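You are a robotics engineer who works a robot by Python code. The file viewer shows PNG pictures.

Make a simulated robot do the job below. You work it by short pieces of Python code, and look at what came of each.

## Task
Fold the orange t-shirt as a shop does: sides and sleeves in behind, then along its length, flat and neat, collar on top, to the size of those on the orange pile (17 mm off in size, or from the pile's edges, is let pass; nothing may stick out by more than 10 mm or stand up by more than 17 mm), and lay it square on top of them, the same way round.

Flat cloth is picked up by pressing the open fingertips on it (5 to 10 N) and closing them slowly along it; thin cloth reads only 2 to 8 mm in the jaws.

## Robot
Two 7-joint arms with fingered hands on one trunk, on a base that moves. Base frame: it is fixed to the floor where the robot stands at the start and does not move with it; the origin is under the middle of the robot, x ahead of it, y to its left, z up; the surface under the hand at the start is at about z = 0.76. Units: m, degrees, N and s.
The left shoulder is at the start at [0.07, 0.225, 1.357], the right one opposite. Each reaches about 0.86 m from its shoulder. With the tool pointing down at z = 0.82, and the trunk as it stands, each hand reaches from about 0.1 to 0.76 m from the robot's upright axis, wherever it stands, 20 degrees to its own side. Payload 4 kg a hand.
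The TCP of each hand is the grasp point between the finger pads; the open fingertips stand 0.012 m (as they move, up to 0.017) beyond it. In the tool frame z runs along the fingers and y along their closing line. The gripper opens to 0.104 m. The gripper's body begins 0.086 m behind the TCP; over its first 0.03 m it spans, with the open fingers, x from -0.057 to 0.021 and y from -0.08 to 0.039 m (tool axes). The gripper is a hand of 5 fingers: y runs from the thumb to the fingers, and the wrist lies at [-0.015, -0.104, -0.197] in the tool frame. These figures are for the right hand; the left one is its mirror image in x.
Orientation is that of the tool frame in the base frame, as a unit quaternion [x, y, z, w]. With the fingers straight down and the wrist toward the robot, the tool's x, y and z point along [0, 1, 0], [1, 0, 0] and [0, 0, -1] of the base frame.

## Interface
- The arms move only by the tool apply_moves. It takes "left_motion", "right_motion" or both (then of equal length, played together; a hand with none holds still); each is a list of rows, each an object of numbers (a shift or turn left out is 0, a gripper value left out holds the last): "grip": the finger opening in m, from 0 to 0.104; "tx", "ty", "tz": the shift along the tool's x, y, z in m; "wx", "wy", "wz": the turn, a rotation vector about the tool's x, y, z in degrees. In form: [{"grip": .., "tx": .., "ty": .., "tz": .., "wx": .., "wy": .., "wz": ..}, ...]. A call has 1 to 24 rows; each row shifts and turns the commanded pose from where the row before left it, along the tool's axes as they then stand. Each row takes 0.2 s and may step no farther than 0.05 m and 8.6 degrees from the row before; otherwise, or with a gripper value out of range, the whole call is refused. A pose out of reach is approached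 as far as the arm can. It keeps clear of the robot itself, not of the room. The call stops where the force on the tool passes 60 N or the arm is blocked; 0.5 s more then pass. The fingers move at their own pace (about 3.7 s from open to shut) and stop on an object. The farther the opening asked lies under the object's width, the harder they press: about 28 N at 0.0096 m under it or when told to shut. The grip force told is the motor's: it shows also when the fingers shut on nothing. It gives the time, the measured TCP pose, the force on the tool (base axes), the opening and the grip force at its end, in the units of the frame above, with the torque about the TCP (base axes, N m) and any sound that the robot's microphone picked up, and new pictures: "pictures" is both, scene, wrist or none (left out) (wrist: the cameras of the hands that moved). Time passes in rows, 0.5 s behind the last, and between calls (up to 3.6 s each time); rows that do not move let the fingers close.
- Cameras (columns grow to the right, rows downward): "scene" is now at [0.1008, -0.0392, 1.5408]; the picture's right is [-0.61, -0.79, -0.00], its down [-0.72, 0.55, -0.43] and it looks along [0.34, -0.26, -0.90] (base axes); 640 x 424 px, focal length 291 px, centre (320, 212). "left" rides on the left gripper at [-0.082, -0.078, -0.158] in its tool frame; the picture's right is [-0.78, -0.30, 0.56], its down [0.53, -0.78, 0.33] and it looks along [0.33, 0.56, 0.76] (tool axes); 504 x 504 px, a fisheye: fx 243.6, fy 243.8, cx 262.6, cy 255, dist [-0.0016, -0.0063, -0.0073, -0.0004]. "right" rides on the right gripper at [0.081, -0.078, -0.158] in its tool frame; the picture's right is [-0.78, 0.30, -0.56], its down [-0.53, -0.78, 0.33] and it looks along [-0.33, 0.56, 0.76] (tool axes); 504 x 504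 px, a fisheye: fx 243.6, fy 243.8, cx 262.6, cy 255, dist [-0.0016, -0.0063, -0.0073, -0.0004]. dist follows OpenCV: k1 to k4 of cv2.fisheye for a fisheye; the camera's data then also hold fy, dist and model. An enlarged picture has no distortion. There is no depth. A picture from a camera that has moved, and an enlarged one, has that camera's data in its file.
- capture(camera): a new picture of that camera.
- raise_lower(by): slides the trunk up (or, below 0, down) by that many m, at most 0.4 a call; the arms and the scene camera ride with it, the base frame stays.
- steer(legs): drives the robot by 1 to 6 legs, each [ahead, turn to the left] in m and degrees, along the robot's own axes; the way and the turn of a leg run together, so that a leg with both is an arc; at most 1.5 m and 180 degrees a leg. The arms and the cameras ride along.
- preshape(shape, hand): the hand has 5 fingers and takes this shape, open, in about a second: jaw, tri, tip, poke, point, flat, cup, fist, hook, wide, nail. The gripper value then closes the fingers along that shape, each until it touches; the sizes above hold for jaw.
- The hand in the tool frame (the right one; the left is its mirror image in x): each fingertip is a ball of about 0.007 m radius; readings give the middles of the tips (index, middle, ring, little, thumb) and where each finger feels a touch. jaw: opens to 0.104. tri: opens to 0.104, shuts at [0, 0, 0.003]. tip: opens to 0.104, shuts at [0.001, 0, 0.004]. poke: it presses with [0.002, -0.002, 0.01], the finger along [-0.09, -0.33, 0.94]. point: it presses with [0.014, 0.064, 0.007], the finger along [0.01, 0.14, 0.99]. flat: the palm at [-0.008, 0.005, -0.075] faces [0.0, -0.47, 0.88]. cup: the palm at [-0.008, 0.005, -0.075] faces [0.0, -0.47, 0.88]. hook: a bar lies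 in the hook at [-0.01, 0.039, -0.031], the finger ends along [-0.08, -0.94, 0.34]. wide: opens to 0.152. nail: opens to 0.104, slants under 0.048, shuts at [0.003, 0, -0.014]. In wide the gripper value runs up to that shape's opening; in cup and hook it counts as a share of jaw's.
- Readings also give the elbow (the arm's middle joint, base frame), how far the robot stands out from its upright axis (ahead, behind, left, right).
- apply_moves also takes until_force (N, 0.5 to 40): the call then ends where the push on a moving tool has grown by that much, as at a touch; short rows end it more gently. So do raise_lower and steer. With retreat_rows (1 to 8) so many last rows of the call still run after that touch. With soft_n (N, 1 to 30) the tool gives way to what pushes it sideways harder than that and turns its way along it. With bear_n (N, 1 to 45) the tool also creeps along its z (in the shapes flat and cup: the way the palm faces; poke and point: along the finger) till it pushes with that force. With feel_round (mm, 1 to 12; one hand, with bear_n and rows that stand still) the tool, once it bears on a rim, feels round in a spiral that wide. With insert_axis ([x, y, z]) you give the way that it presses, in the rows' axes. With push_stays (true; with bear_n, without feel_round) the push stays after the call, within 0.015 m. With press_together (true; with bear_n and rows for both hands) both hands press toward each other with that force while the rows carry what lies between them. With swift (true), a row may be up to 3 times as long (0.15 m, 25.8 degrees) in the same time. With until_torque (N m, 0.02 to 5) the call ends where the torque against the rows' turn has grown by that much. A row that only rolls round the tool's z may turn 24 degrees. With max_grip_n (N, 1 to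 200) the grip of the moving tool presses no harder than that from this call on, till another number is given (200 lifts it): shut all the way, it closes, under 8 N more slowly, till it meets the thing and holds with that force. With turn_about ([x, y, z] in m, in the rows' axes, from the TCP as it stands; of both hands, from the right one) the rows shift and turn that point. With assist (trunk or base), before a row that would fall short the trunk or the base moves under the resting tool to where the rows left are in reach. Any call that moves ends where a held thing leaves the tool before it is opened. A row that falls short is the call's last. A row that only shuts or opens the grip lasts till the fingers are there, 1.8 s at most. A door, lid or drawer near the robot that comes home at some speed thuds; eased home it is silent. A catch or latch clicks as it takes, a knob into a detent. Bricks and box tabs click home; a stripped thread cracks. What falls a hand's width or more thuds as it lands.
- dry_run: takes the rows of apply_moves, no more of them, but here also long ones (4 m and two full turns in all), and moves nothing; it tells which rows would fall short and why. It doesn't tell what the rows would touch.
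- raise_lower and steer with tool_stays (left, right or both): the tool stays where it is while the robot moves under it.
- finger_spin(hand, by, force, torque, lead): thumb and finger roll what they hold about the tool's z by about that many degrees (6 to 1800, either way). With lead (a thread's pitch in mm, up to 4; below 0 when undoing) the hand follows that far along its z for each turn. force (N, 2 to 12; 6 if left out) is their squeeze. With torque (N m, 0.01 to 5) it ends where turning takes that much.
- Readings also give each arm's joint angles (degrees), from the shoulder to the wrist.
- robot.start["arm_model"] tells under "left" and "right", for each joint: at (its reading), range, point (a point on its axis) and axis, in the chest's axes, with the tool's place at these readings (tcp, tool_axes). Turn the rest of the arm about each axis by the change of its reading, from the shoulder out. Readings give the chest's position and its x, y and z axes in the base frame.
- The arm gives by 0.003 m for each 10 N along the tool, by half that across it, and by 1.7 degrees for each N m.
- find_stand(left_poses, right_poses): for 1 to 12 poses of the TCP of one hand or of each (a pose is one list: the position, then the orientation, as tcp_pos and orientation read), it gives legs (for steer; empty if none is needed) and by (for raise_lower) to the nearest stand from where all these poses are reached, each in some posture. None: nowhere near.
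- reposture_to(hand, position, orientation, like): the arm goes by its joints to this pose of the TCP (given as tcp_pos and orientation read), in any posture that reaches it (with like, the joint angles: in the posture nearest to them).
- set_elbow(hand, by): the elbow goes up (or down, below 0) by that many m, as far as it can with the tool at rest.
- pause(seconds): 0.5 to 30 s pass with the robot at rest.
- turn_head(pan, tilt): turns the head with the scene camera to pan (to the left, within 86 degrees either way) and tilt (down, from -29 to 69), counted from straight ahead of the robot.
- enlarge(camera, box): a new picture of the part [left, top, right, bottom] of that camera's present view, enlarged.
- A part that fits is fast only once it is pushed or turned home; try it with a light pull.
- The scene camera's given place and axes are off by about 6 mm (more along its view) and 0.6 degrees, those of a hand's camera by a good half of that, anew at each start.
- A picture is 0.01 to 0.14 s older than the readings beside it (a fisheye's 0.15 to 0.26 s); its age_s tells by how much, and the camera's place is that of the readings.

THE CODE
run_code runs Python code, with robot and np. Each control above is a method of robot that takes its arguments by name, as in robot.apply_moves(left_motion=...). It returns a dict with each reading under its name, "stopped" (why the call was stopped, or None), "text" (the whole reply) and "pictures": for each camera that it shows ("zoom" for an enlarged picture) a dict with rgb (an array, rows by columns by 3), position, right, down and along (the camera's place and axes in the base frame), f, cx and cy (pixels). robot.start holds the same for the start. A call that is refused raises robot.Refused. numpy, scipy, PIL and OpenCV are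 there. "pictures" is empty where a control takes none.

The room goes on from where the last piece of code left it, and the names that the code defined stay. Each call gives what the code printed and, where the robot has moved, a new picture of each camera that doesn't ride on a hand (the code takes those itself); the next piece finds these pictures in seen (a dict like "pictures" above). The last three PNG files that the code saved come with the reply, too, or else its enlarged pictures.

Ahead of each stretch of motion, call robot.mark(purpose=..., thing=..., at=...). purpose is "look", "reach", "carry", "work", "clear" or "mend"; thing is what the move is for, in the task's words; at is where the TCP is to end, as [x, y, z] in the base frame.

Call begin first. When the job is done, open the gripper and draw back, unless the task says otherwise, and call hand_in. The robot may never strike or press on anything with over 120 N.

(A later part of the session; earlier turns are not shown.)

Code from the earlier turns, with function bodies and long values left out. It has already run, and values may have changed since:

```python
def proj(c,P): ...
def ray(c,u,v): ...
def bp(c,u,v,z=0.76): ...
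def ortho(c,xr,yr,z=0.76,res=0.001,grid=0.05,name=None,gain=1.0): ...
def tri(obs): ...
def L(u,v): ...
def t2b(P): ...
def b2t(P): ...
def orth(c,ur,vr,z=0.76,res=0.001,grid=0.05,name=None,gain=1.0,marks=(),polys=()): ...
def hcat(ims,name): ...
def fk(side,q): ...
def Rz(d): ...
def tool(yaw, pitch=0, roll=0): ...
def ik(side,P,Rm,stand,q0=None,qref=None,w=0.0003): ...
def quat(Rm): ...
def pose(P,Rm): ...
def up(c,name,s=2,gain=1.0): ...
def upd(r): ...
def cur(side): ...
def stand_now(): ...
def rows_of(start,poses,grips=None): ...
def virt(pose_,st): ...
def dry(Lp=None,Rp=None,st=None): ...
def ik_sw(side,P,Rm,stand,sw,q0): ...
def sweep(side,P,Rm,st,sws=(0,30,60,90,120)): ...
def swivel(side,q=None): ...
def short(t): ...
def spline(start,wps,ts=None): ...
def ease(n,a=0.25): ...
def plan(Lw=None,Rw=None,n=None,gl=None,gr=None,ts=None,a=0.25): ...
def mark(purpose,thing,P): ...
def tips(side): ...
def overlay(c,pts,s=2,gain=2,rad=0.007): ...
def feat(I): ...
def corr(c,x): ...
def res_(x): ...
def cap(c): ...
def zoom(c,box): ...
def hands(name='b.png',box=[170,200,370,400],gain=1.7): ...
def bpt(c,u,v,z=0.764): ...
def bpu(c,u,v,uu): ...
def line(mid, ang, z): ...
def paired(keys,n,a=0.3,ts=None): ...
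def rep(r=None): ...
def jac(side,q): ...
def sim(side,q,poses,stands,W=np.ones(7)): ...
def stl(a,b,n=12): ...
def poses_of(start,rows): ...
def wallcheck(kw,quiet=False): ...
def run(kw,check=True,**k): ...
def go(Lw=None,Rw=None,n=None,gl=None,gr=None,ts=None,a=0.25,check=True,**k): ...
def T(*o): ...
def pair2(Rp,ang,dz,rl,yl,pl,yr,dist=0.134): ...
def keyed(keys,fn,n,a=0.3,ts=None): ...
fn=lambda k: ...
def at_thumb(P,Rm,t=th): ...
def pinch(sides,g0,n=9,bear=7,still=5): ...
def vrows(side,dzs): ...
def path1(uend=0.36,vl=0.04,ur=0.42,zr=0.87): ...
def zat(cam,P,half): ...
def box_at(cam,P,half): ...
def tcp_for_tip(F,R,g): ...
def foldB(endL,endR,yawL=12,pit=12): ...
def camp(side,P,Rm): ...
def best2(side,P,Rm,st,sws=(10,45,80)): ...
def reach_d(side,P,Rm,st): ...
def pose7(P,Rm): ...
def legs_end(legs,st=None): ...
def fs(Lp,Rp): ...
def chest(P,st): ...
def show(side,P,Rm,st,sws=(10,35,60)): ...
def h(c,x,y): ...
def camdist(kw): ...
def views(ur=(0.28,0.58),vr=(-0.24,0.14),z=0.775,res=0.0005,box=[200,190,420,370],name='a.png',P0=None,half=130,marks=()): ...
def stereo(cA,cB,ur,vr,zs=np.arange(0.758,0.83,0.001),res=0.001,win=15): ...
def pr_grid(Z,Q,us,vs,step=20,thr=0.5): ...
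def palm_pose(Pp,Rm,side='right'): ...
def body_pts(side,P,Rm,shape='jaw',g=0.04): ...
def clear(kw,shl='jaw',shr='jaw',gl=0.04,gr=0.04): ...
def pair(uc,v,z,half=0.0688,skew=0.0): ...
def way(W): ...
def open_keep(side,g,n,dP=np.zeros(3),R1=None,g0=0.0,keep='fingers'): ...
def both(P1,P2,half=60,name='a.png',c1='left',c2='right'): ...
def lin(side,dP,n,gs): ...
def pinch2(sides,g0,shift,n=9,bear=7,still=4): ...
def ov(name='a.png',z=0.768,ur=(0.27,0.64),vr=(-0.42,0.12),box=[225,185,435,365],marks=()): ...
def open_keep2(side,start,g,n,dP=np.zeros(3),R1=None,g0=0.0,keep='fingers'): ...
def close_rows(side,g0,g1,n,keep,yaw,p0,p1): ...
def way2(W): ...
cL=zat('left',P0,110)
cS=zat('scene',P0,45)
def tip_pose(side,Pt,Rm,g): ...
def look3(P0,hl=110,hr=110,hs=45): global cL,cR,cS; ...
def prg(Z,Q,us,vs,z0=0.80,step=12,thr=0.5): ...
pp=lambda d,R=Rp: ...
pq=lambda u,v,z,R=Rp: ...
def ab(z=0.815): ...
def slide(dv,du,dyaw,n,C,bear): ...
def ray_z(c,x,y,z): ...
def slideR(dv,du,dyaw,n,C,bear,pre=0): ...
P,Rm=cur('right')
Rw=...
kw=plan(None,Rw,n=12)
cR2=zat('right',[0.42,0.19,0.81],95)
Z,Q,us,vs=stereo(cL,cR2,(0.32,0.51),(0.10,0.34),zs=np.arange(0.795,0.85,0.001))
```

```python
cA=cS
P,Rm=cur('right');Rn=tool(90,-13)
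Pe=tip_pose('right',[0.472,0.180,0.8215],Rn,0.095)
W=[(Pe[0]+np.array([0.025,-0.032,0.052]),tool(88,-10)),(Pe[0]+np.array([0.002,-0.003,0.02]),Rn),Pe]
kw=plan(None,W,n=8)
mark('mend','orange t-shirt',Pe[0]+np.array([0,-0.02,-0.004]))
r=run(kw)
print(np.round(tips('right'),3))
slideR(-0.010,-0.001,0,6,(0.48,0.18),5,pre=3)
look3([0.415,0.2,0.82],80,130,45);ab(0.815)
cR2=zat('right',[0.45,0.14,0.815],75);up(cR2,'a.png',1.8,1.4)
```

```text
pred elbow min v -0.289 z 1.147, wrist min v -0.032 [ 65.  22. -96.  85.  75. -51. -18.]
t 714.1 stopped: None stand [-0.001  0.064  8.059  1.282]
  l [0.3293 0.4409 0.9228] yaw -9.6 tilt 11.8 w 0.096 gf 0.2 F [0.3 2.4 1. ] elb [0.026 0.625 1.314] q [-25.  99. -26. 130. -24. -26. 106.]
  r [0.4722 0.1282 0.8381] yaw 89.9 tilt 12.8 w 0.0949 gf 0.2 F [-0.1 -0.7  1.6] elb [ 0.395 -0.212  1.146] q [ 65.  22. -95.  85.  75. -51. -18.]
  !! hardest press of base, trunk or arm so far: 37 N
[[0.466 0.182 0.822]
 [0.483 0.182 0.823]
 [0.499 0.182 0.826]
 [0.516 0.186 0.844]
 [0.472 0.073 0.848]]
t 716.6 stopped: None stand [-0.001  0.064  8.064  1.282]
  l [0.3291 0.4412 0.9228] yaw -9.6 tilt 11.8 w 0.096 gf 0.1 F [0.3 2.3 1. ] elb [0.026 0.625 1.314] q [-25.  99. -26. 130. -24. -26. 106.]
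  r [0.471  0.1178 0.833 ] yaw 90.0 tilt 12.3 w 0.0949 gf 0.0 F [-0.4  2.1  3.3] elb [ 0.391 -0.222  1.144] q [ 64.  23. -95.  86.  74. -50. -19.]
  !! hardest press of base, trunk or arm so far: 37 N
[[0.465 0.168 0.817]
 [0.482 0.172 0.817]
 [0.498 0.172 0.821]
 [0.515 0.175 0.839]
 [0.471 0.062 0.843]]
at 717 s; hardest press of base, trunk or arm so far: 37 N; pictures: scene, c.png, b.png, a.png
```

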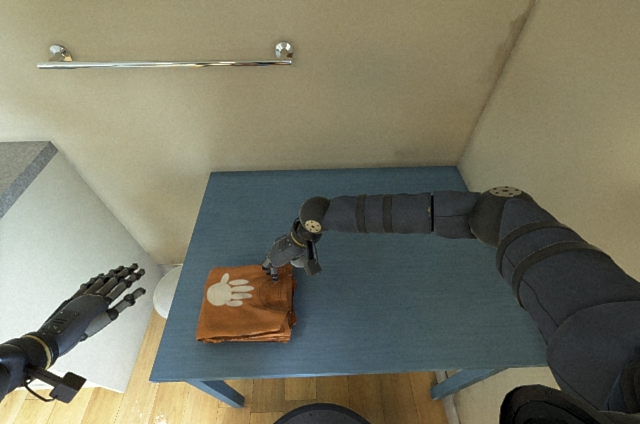

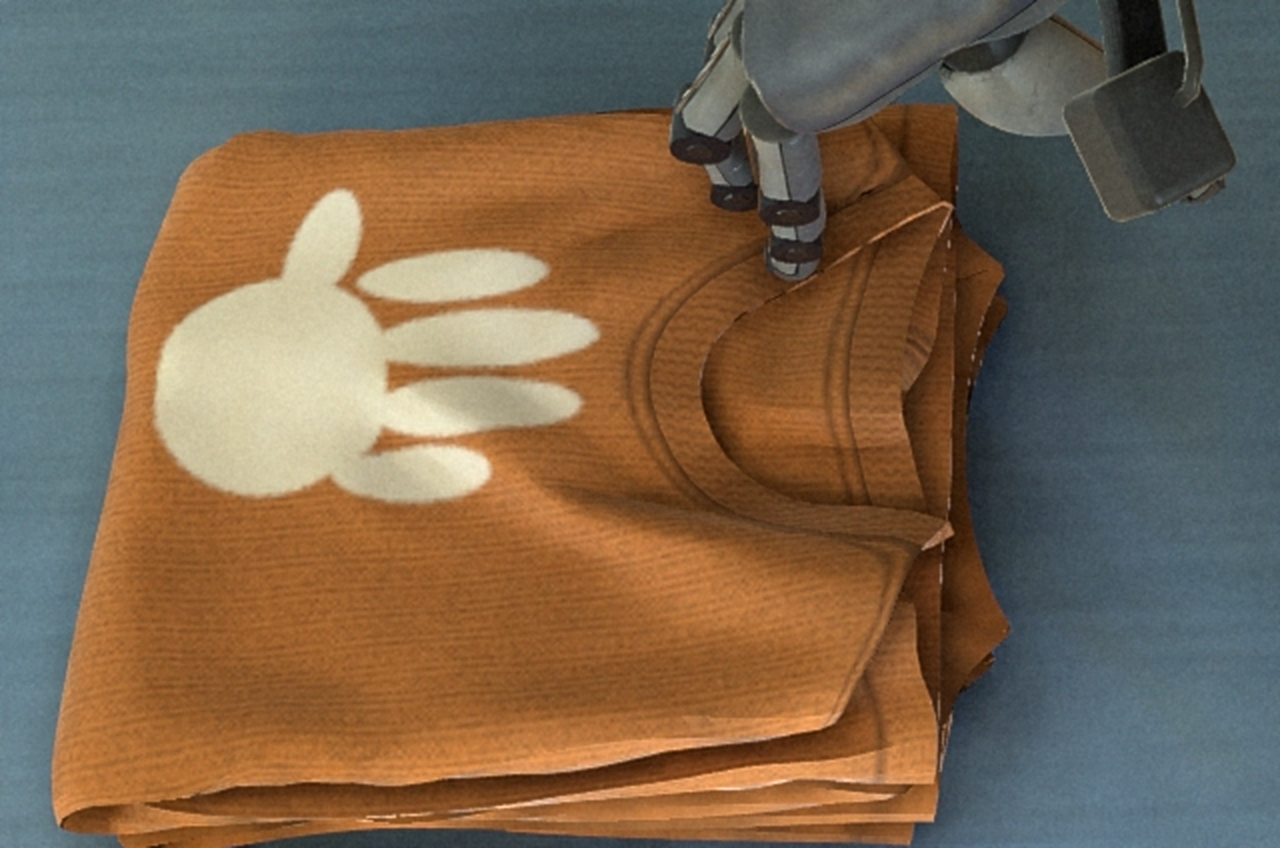

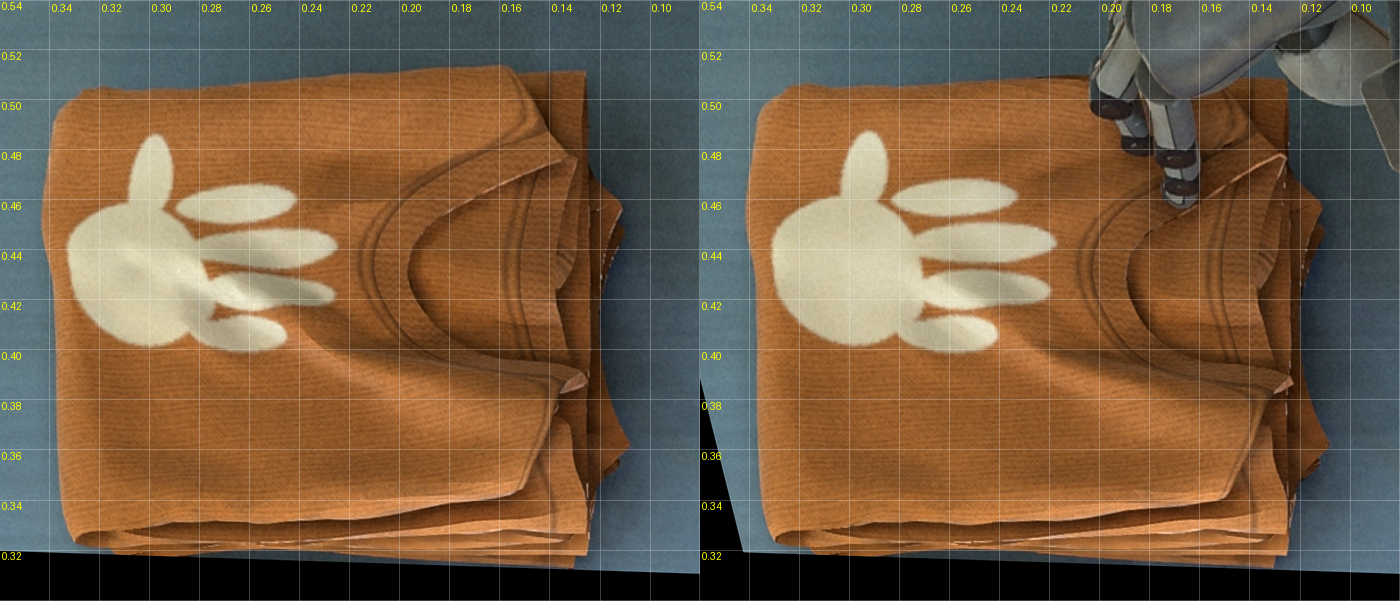

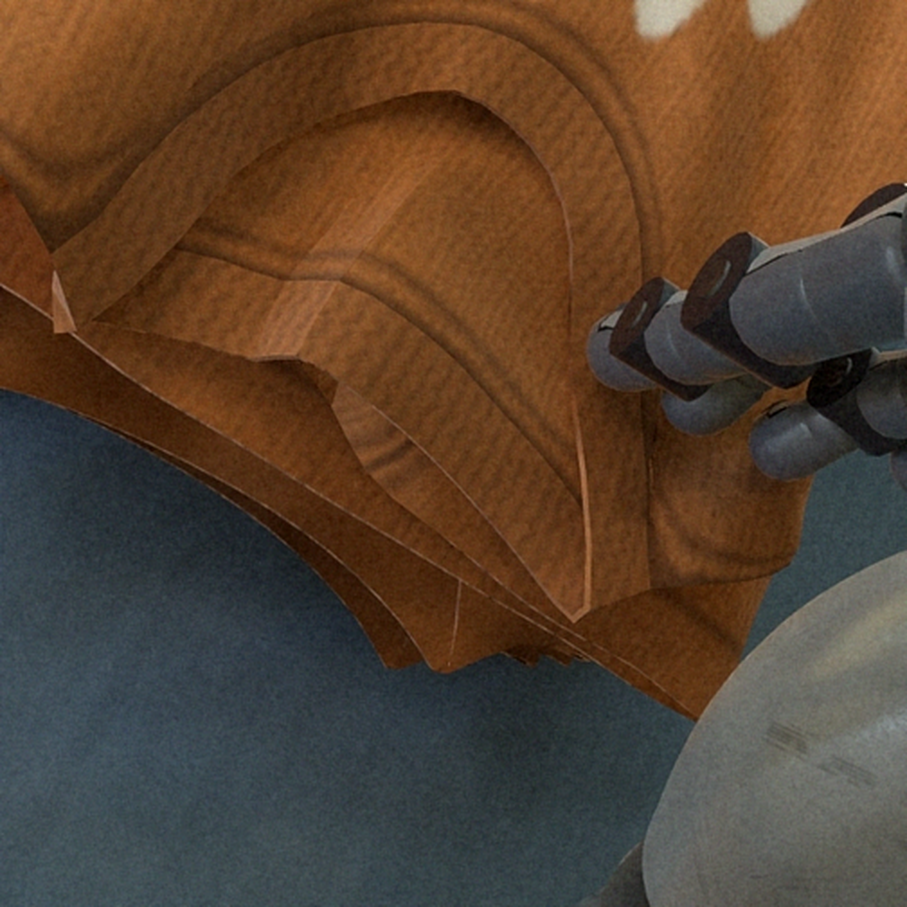

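```python
cA=cS
slideR(-0.010,-0.001,0,6,(0.48,0.17),6)
look3([0.415,0.2,0.82],80,130,45);ab(0.815)
cR2=zat('right',[0.45,0.14,0.815],75);up(cR2,'a.png',1.8,1.4)
```

```text
t 718.4 stopped: None stand [-0.001  0.064  8.064  1.282]
  l [0.3289 0.4413 0.9228] yaw -9.6 tilt 11.8 w 0.096 gf 0.0 F [0.3 2.3 1. ] elb [0.026 0.625 1.314] q [-25.  99. -26. 130. -24. -26. 106.]
  r [0.4702 0.108  0.8313] yaw 89.8 tilt 12.1 w 0.0958 gf 0.0 F [0.2 2.9 3.8] elb [ 0.388 -0.232  1.143] q [ 63.  25. -95.  87.  74. -49. -19.]
  !! hardest press of base, trunk or arm so far: 37 N
[[0.465 0.165 0.816]
 [0.482 0.163 0.816]
 [0.498 0.163 0.82 ]
 [0.514 0.166 0.838]
 [0.47  0.053 0.841]]
at 719 s; hardest press of base, trunk or arm so far: 37 N; pictures: scene, c.png, b.png, a.png
```

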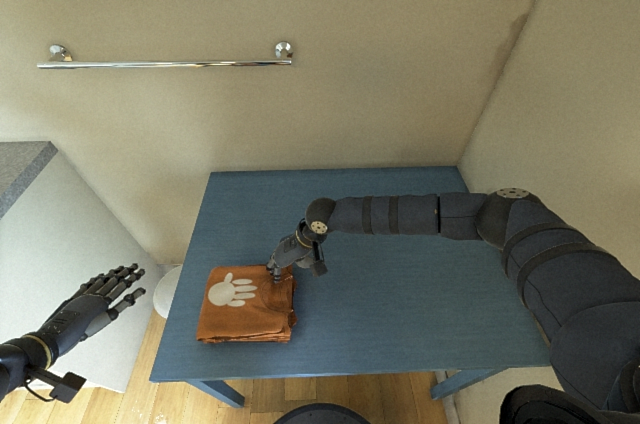

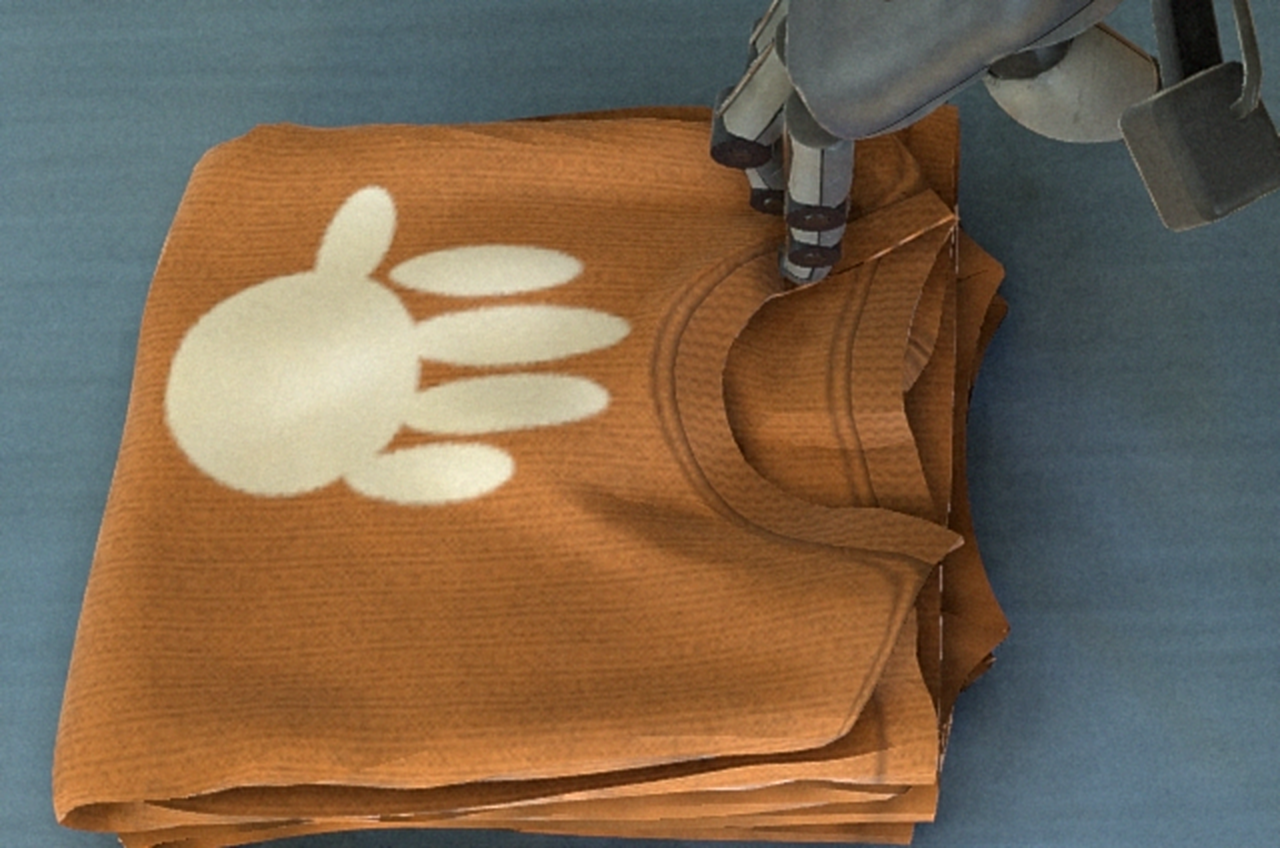

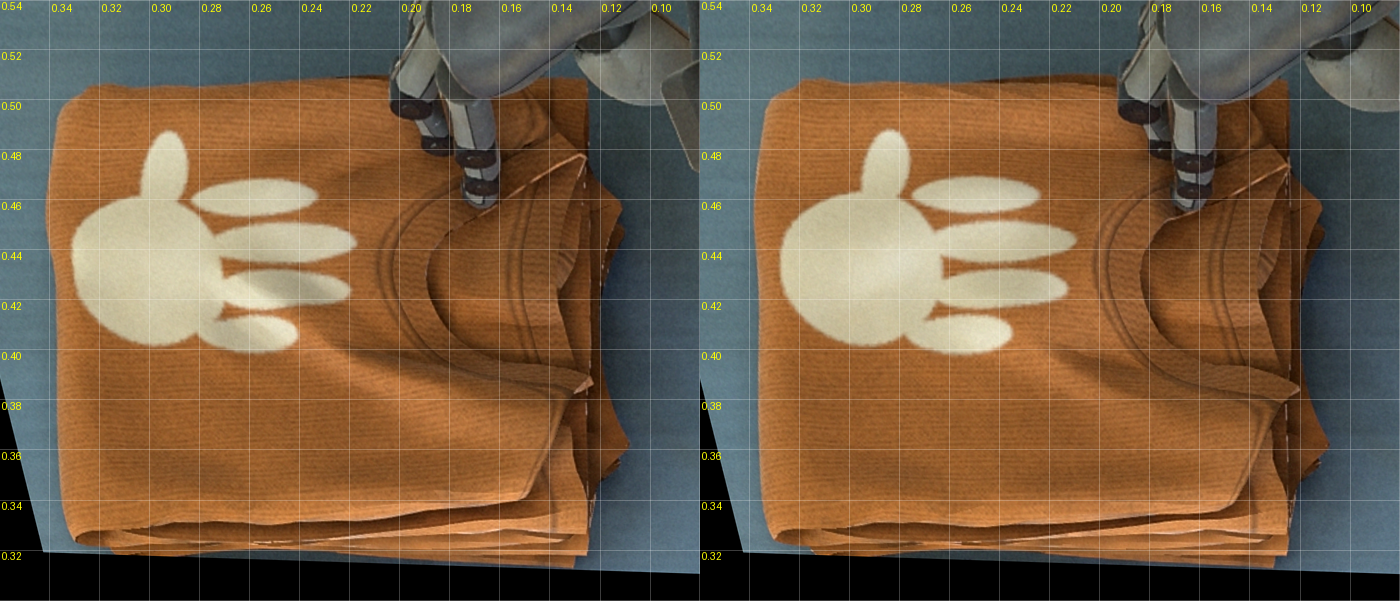

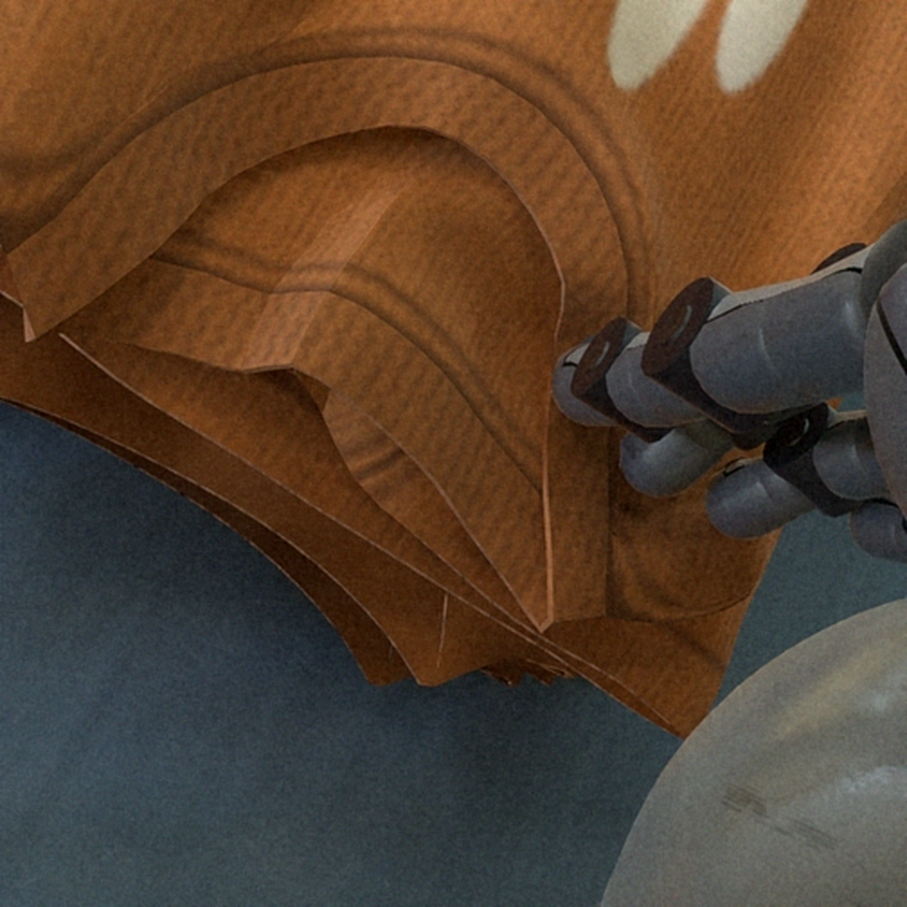

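```python
cA=cS
P,Rm=cur('right');tp=tips('right')[1]
d=np.array([0.436,0.165,0.8215])-tp
W=[(P+np.array([-0.001,0,0.012]),Rm),(P+d*np.array([0.5,0.5,0])+np.array([0,0,0.026]),Rm),(P+d+np.array([0.002,0,0.011]),Rm),(P+d,Rm)]
mark('mend','orange t-shirt',P+d+np.array([0,-0.014,-0.004]))
r=go(None,W,n=8)
print(np.round(tips('right'),3))
look3([0.415,0.2,0.82],80,130,45);ab(0.815)
cR2=zat('right',[0.43,0.14,0.815],85);up(cR2,'a.png',1.8,1.4)
```

```text
pred elbow min v -0.245 z 1.142, wrist min v 0.048 [ 63.  27. -97.  97.  66. -50.  -9.]
t 720.6 stopped: None stand [-0.001  0.064  8.064  1.282]
  l [0.3293 0.4411 0.9228] yaw -9.6 tilt 11.8 w 0.096 gf 0.2 F [0.3 2.4 1.1] elb [0.026 0.625 1.314] q [-25.  99. -26. 130. -24. -26. 106.]
  r [0.4248 0.1084 0.8332] yaw 89.9 tilt 12.8 w 0.0952 gf 0.2 F [-0.5 -0.3  0.7] elb [ 0.383 -0.242  1.138] q [ 62.  27. -96.  96.  66. -51.  -9.]
  !! hardest press of base, trunk or arm so far: 37 N
[[0.419 0.163 0.817]
 [0.436 0.161 0.817]
 [0.452 0.164 0.821]
 [0.469 0.166 0.839]
 [0.425 0.053 0.843]]
at 721 s; hardest press of base, trunk or arm so far: 37 N; pictures: scene, c.png, b.png, a.png
```

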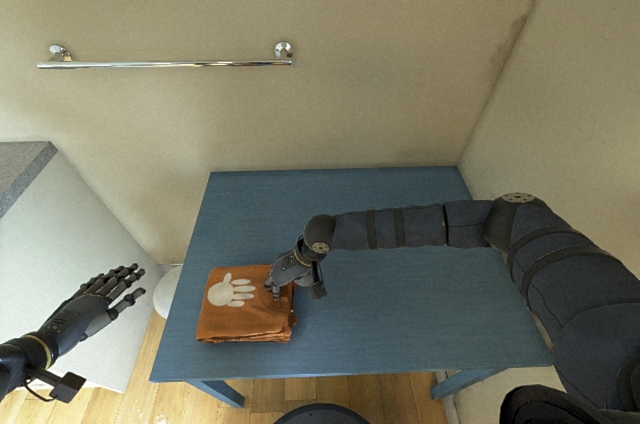

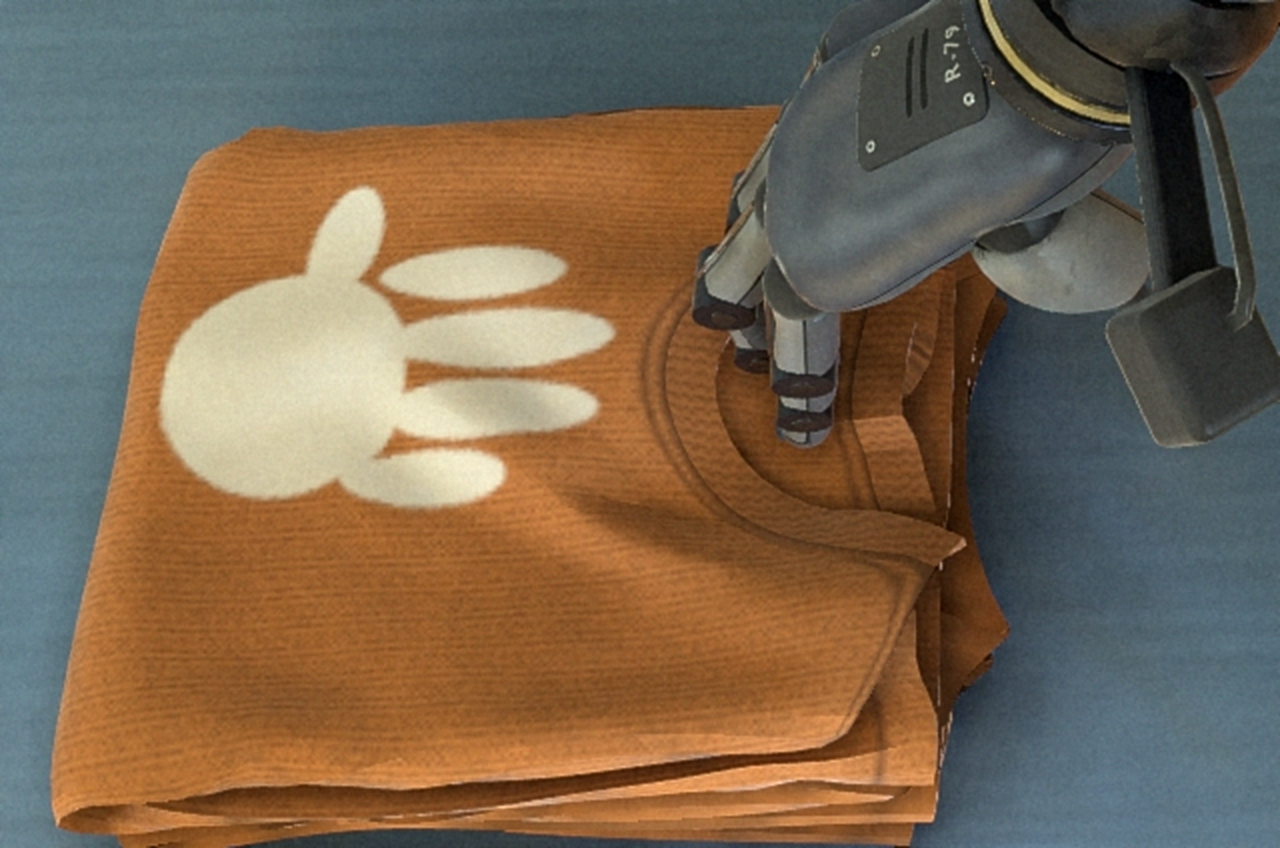

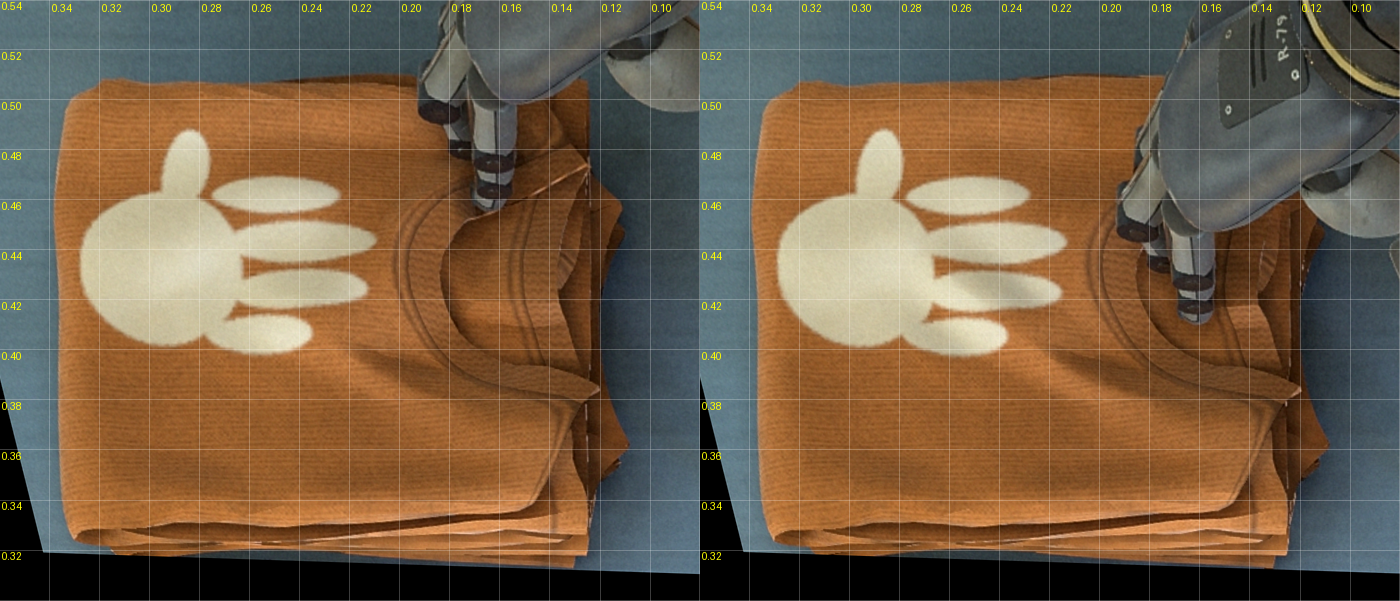

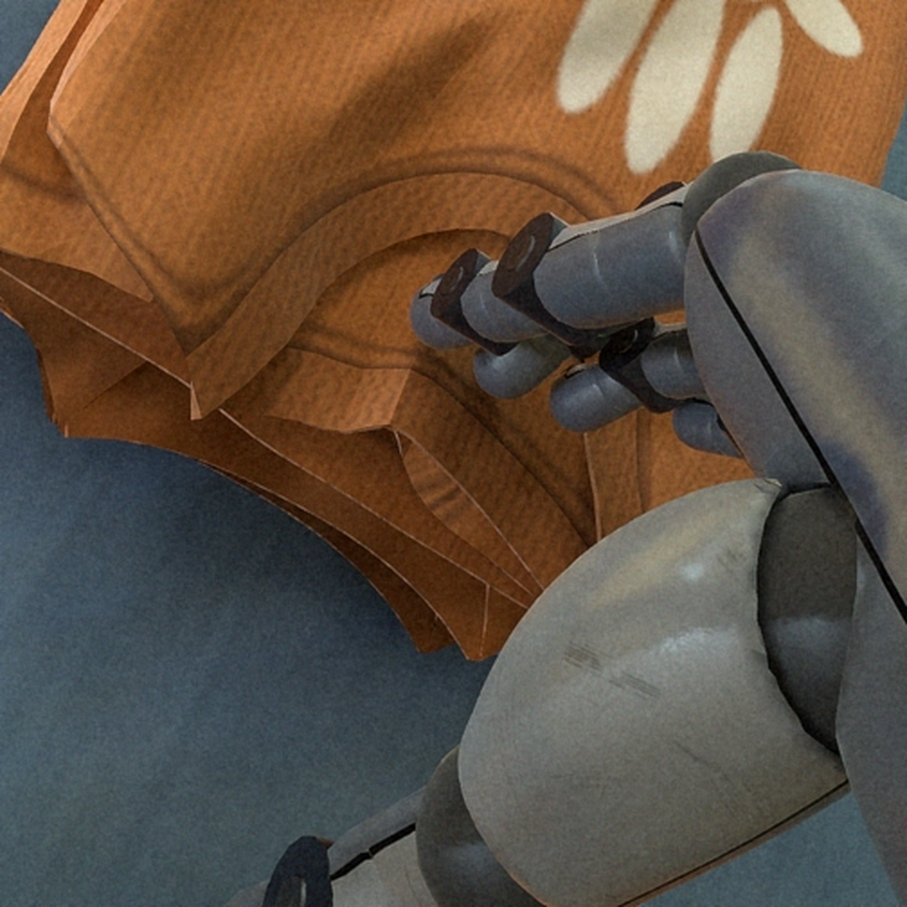

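```python
cA=cS
slideR(-0.009,0,0,6,(0.436,0.16),4,pre=2)
look3([0.415,0.2,0.82],80,130,45);ab(0.815)
cR2=zat('right',[0.43,0.14,0.815],85);up(cR2,'a.png',1.8,1.4)
```

```text
t 722.6 stopped: None stand [-0.001  0.064  8.064  1.282]
  l [0.3291 0.4412 0.9228] yaw -9.6 tilt 11.8 w 0.096 gf 0.2 F [0.3 2.5 1. ] elb [0.026 0.625 1.314] q [-25.  99. -26. 130. -24. -26. 106.]
  r [0.4242 0.0994 0.8304] yaw 89.8 tilt 12.5 w 0.0935 gf 0.0 F [-0.6  2.3  3.1] elb [ 0.379 -0.251  1.138] q [ 62.  28. -96.  97.  66. -50. -10.]
  !! hardest press of base, trunk or arm so far: 37 N
[[0.419 0.154 0.815]
 [0.436 0.152 0.814]
 [0.452 0.155 0.818]
 [0.468 0.157 0.836]
 [0.424 0.044 0.84 ]]
at 723 s; hardest press of base, trunk or arm so far: 37 N; pictures: scene, c.png, b.png, a.png
```

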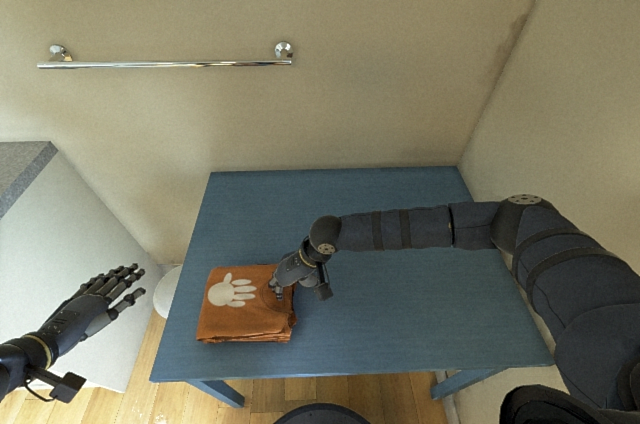

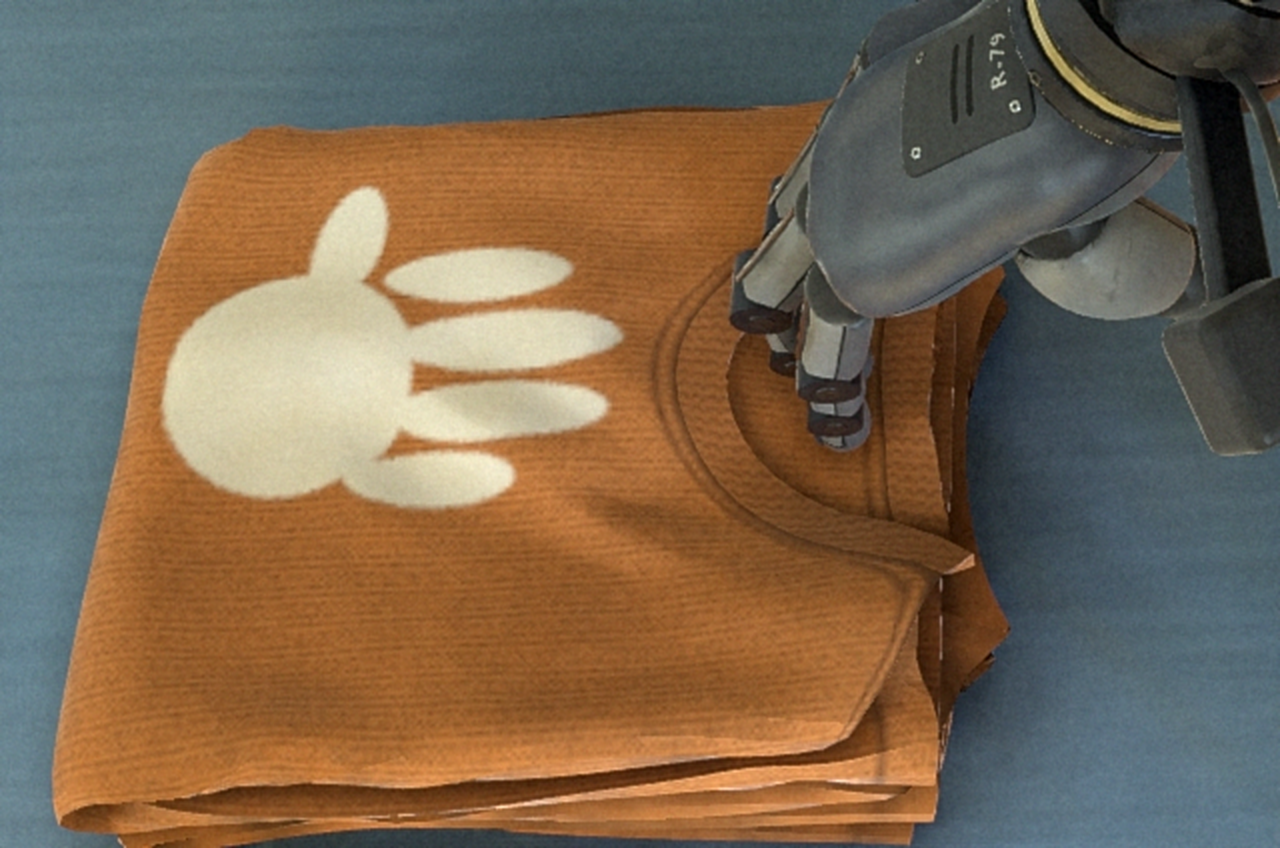

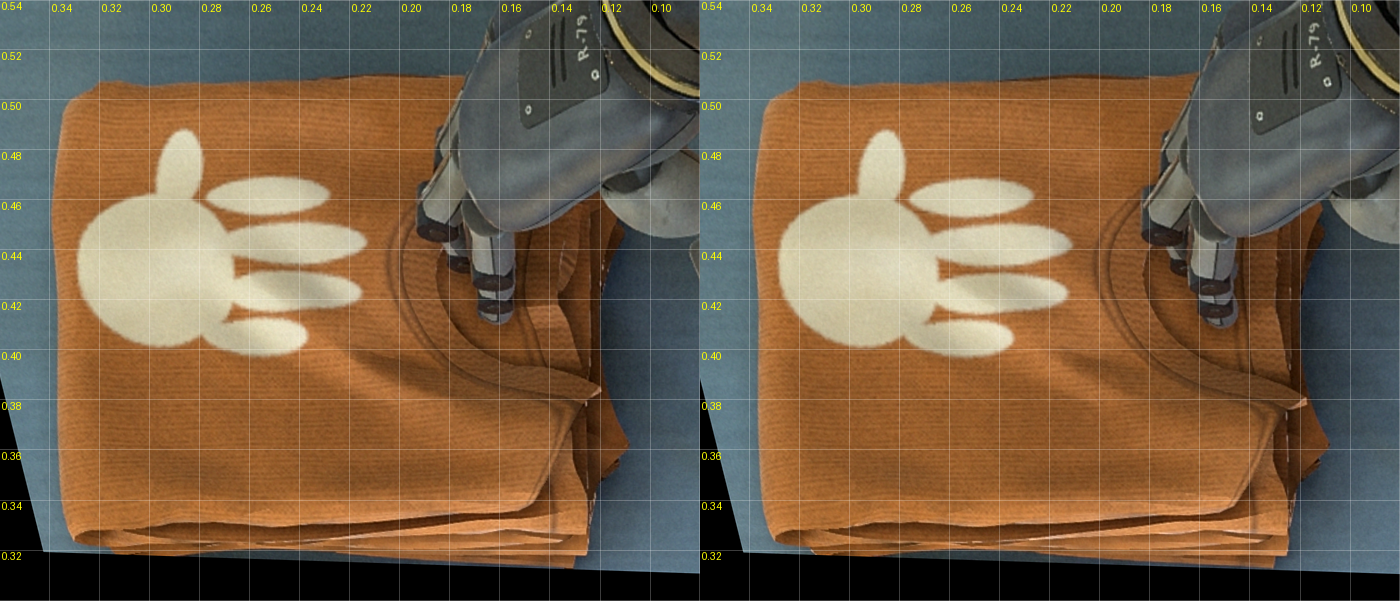

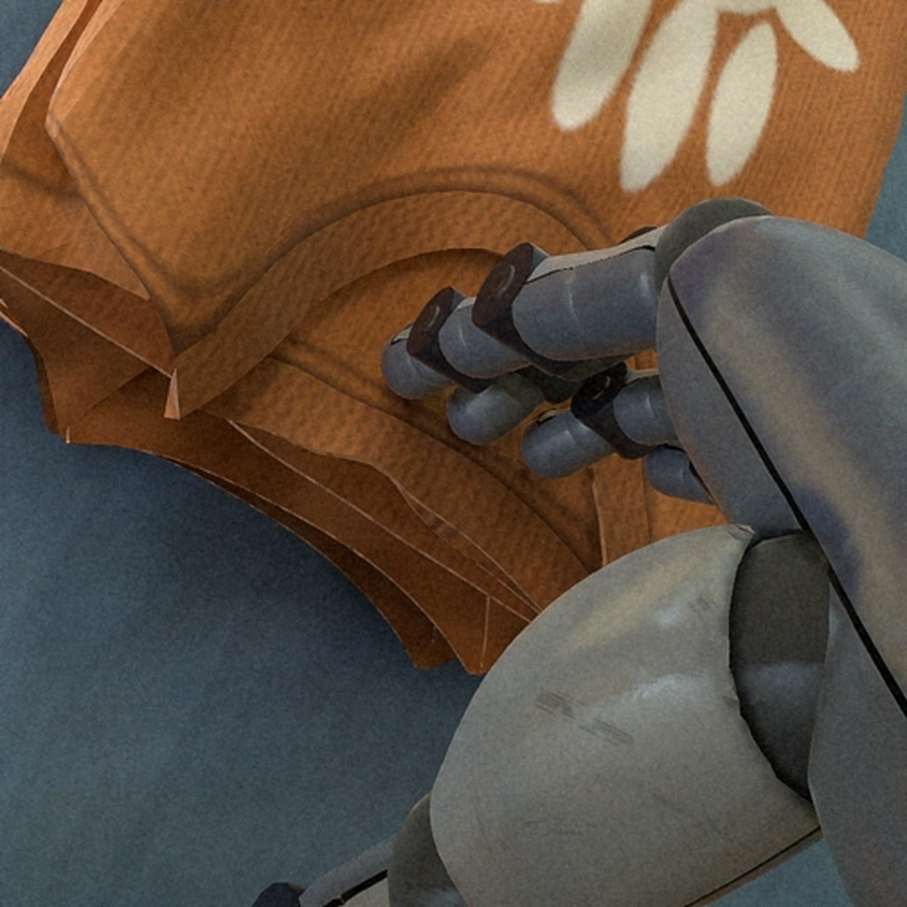

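```python
cA=cS
slideR(-0.009,-0.001,0,6,(0.436,0.15),4)
look3([0.415,0.2,0.82],80,130,45);ab(0.815)
cR2=zat('right',[0.43,0.14,0.815],85);up(cR2,'a.png',1.8,1.4)
```

```text
t 724.2 stopped: None stand [-0.001  0.064  8.064  1.282]
  l [0.3291 0.4413 0.9228] yaw -9.6 tilt 11.8 w 0.096 gf 0.1 F [0.3 2.5 0.9] elb [0.026 0.625 1.314] q [-25.  99. -26. 130. -24. -26. 106.]
  r [0.4234 0.09   0.8303] yaw 89.8 tilt 12.5 w 0.093 gf 0.0 F [0.6 2.9 3.2] elb [ 0.377 -0.259  1.139] q [ 61.  30. -96.  98.  66. -50. -11.]
  !! hardest press of base, trunk or arm so far: 37 N
[[0.418 0.144 0.815]
 [0.435 0.143 0.814]
 [0.451 0.145 0.818]
 [0.467 0.148 0.836]
 [0.423 0.035 0.84 ]]
at 724 s; hardest press of base, trunk or arm so far: 37 N; pictures: scene, c.png, b.png, a.png
```

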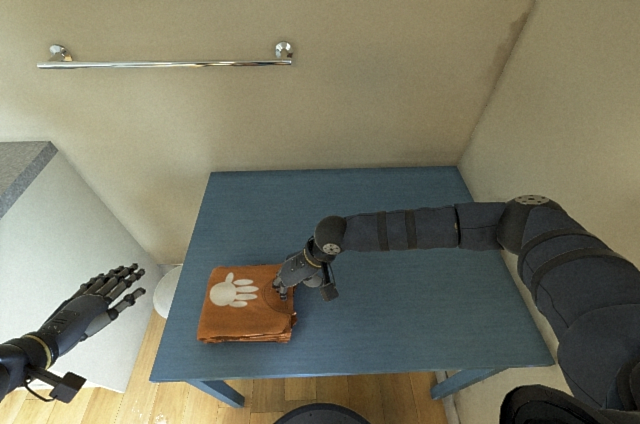

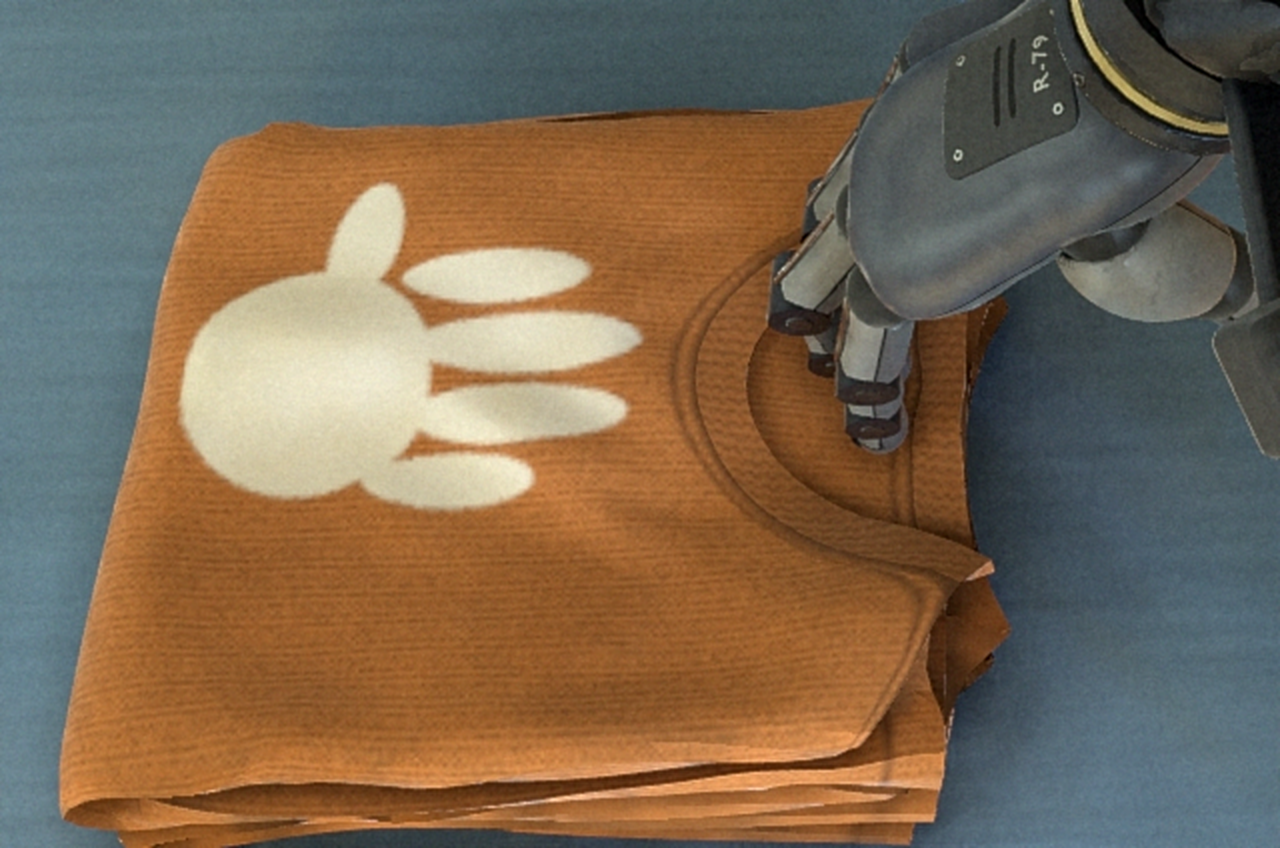

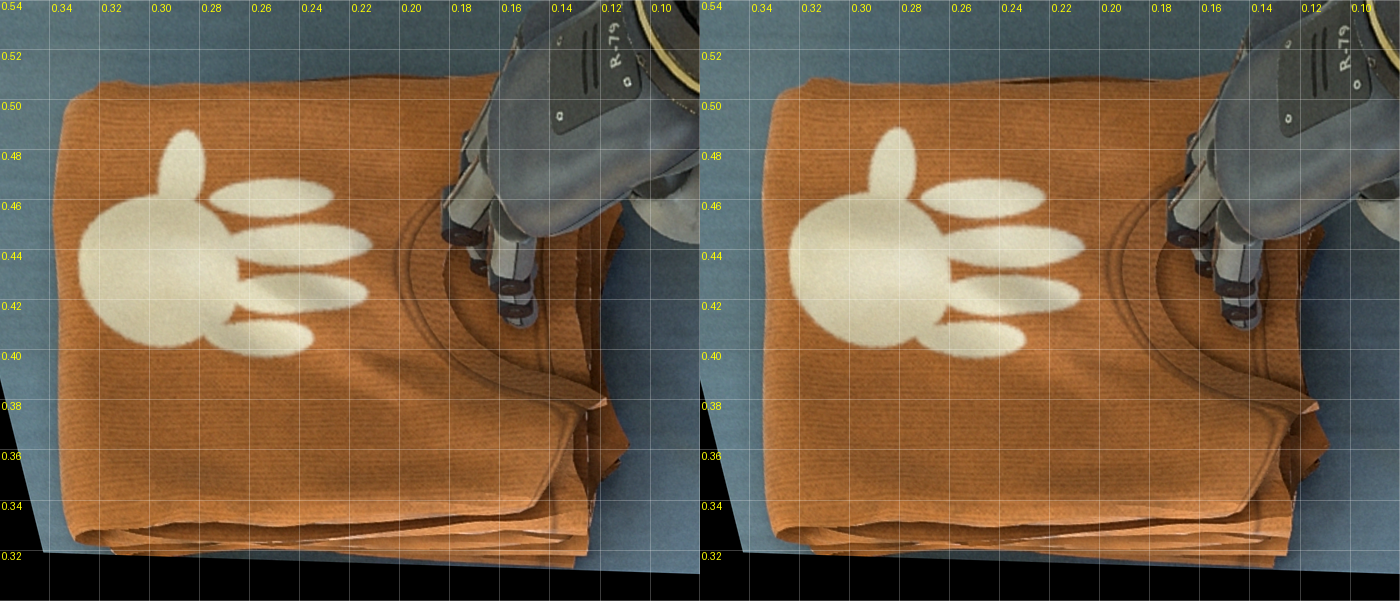

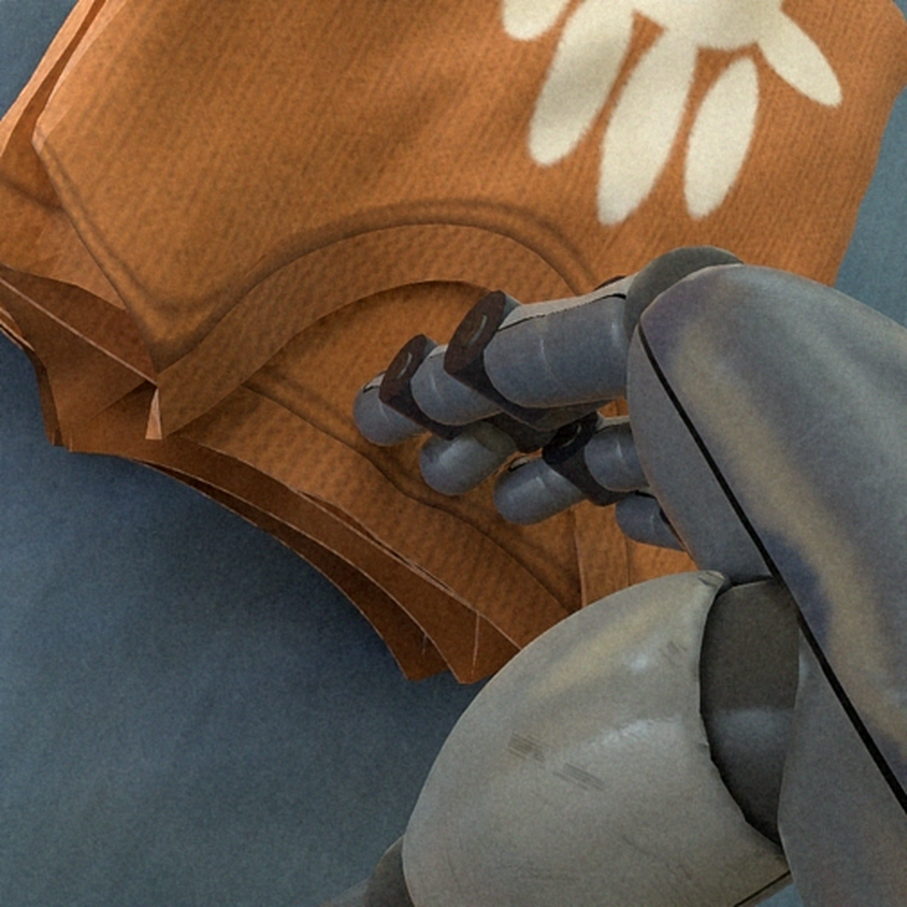

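```python
cA=cS
slideR(-0.007,-0.003,0,5,(0.436,0.14),3)
look3([0.415,0.2,0.82],80,130,45);ab(0.815)
cR2=zat('right',[0.43,0.14,0.815],105);up(cR2,'a.png',1.8,1.4)
```

```text
t 725.9 stopped: None stand [-0.001  0.064  8.064  1.282]
  l [0.3293 0.441  0.9228] yaw -9.6 tilt 11.8 w 0.096 gf 0.1 F [0.3 2.4 1. ] elb [0.026 0.625 1.314] q [-25.  99. -26. 130. -24. -26. 106.]
  r [0.4202 0.0826 0.8309] yaw 89.9 tilt 12.6 w 0.0932 gf 0.0 F [0.4 1.9 1.2] elb [ 0.375 -0.266  1.14 ] q [ 61.  31. -96.  99.  66. -50. -10.]
  !! hardest press of base, trunk or arm so far: 37 N
[[0.414 0.137 0.815]
 [0.432 0.135 0.815]
 [0.448 0.138 0.819]
 [0.464 0.14  0.837]
 [0.42  0.027 0.841]]
at 726 s; hardest press of base, trunk or arm so far: 37 N; pictures: scene, c.png, b.png, a.png
```

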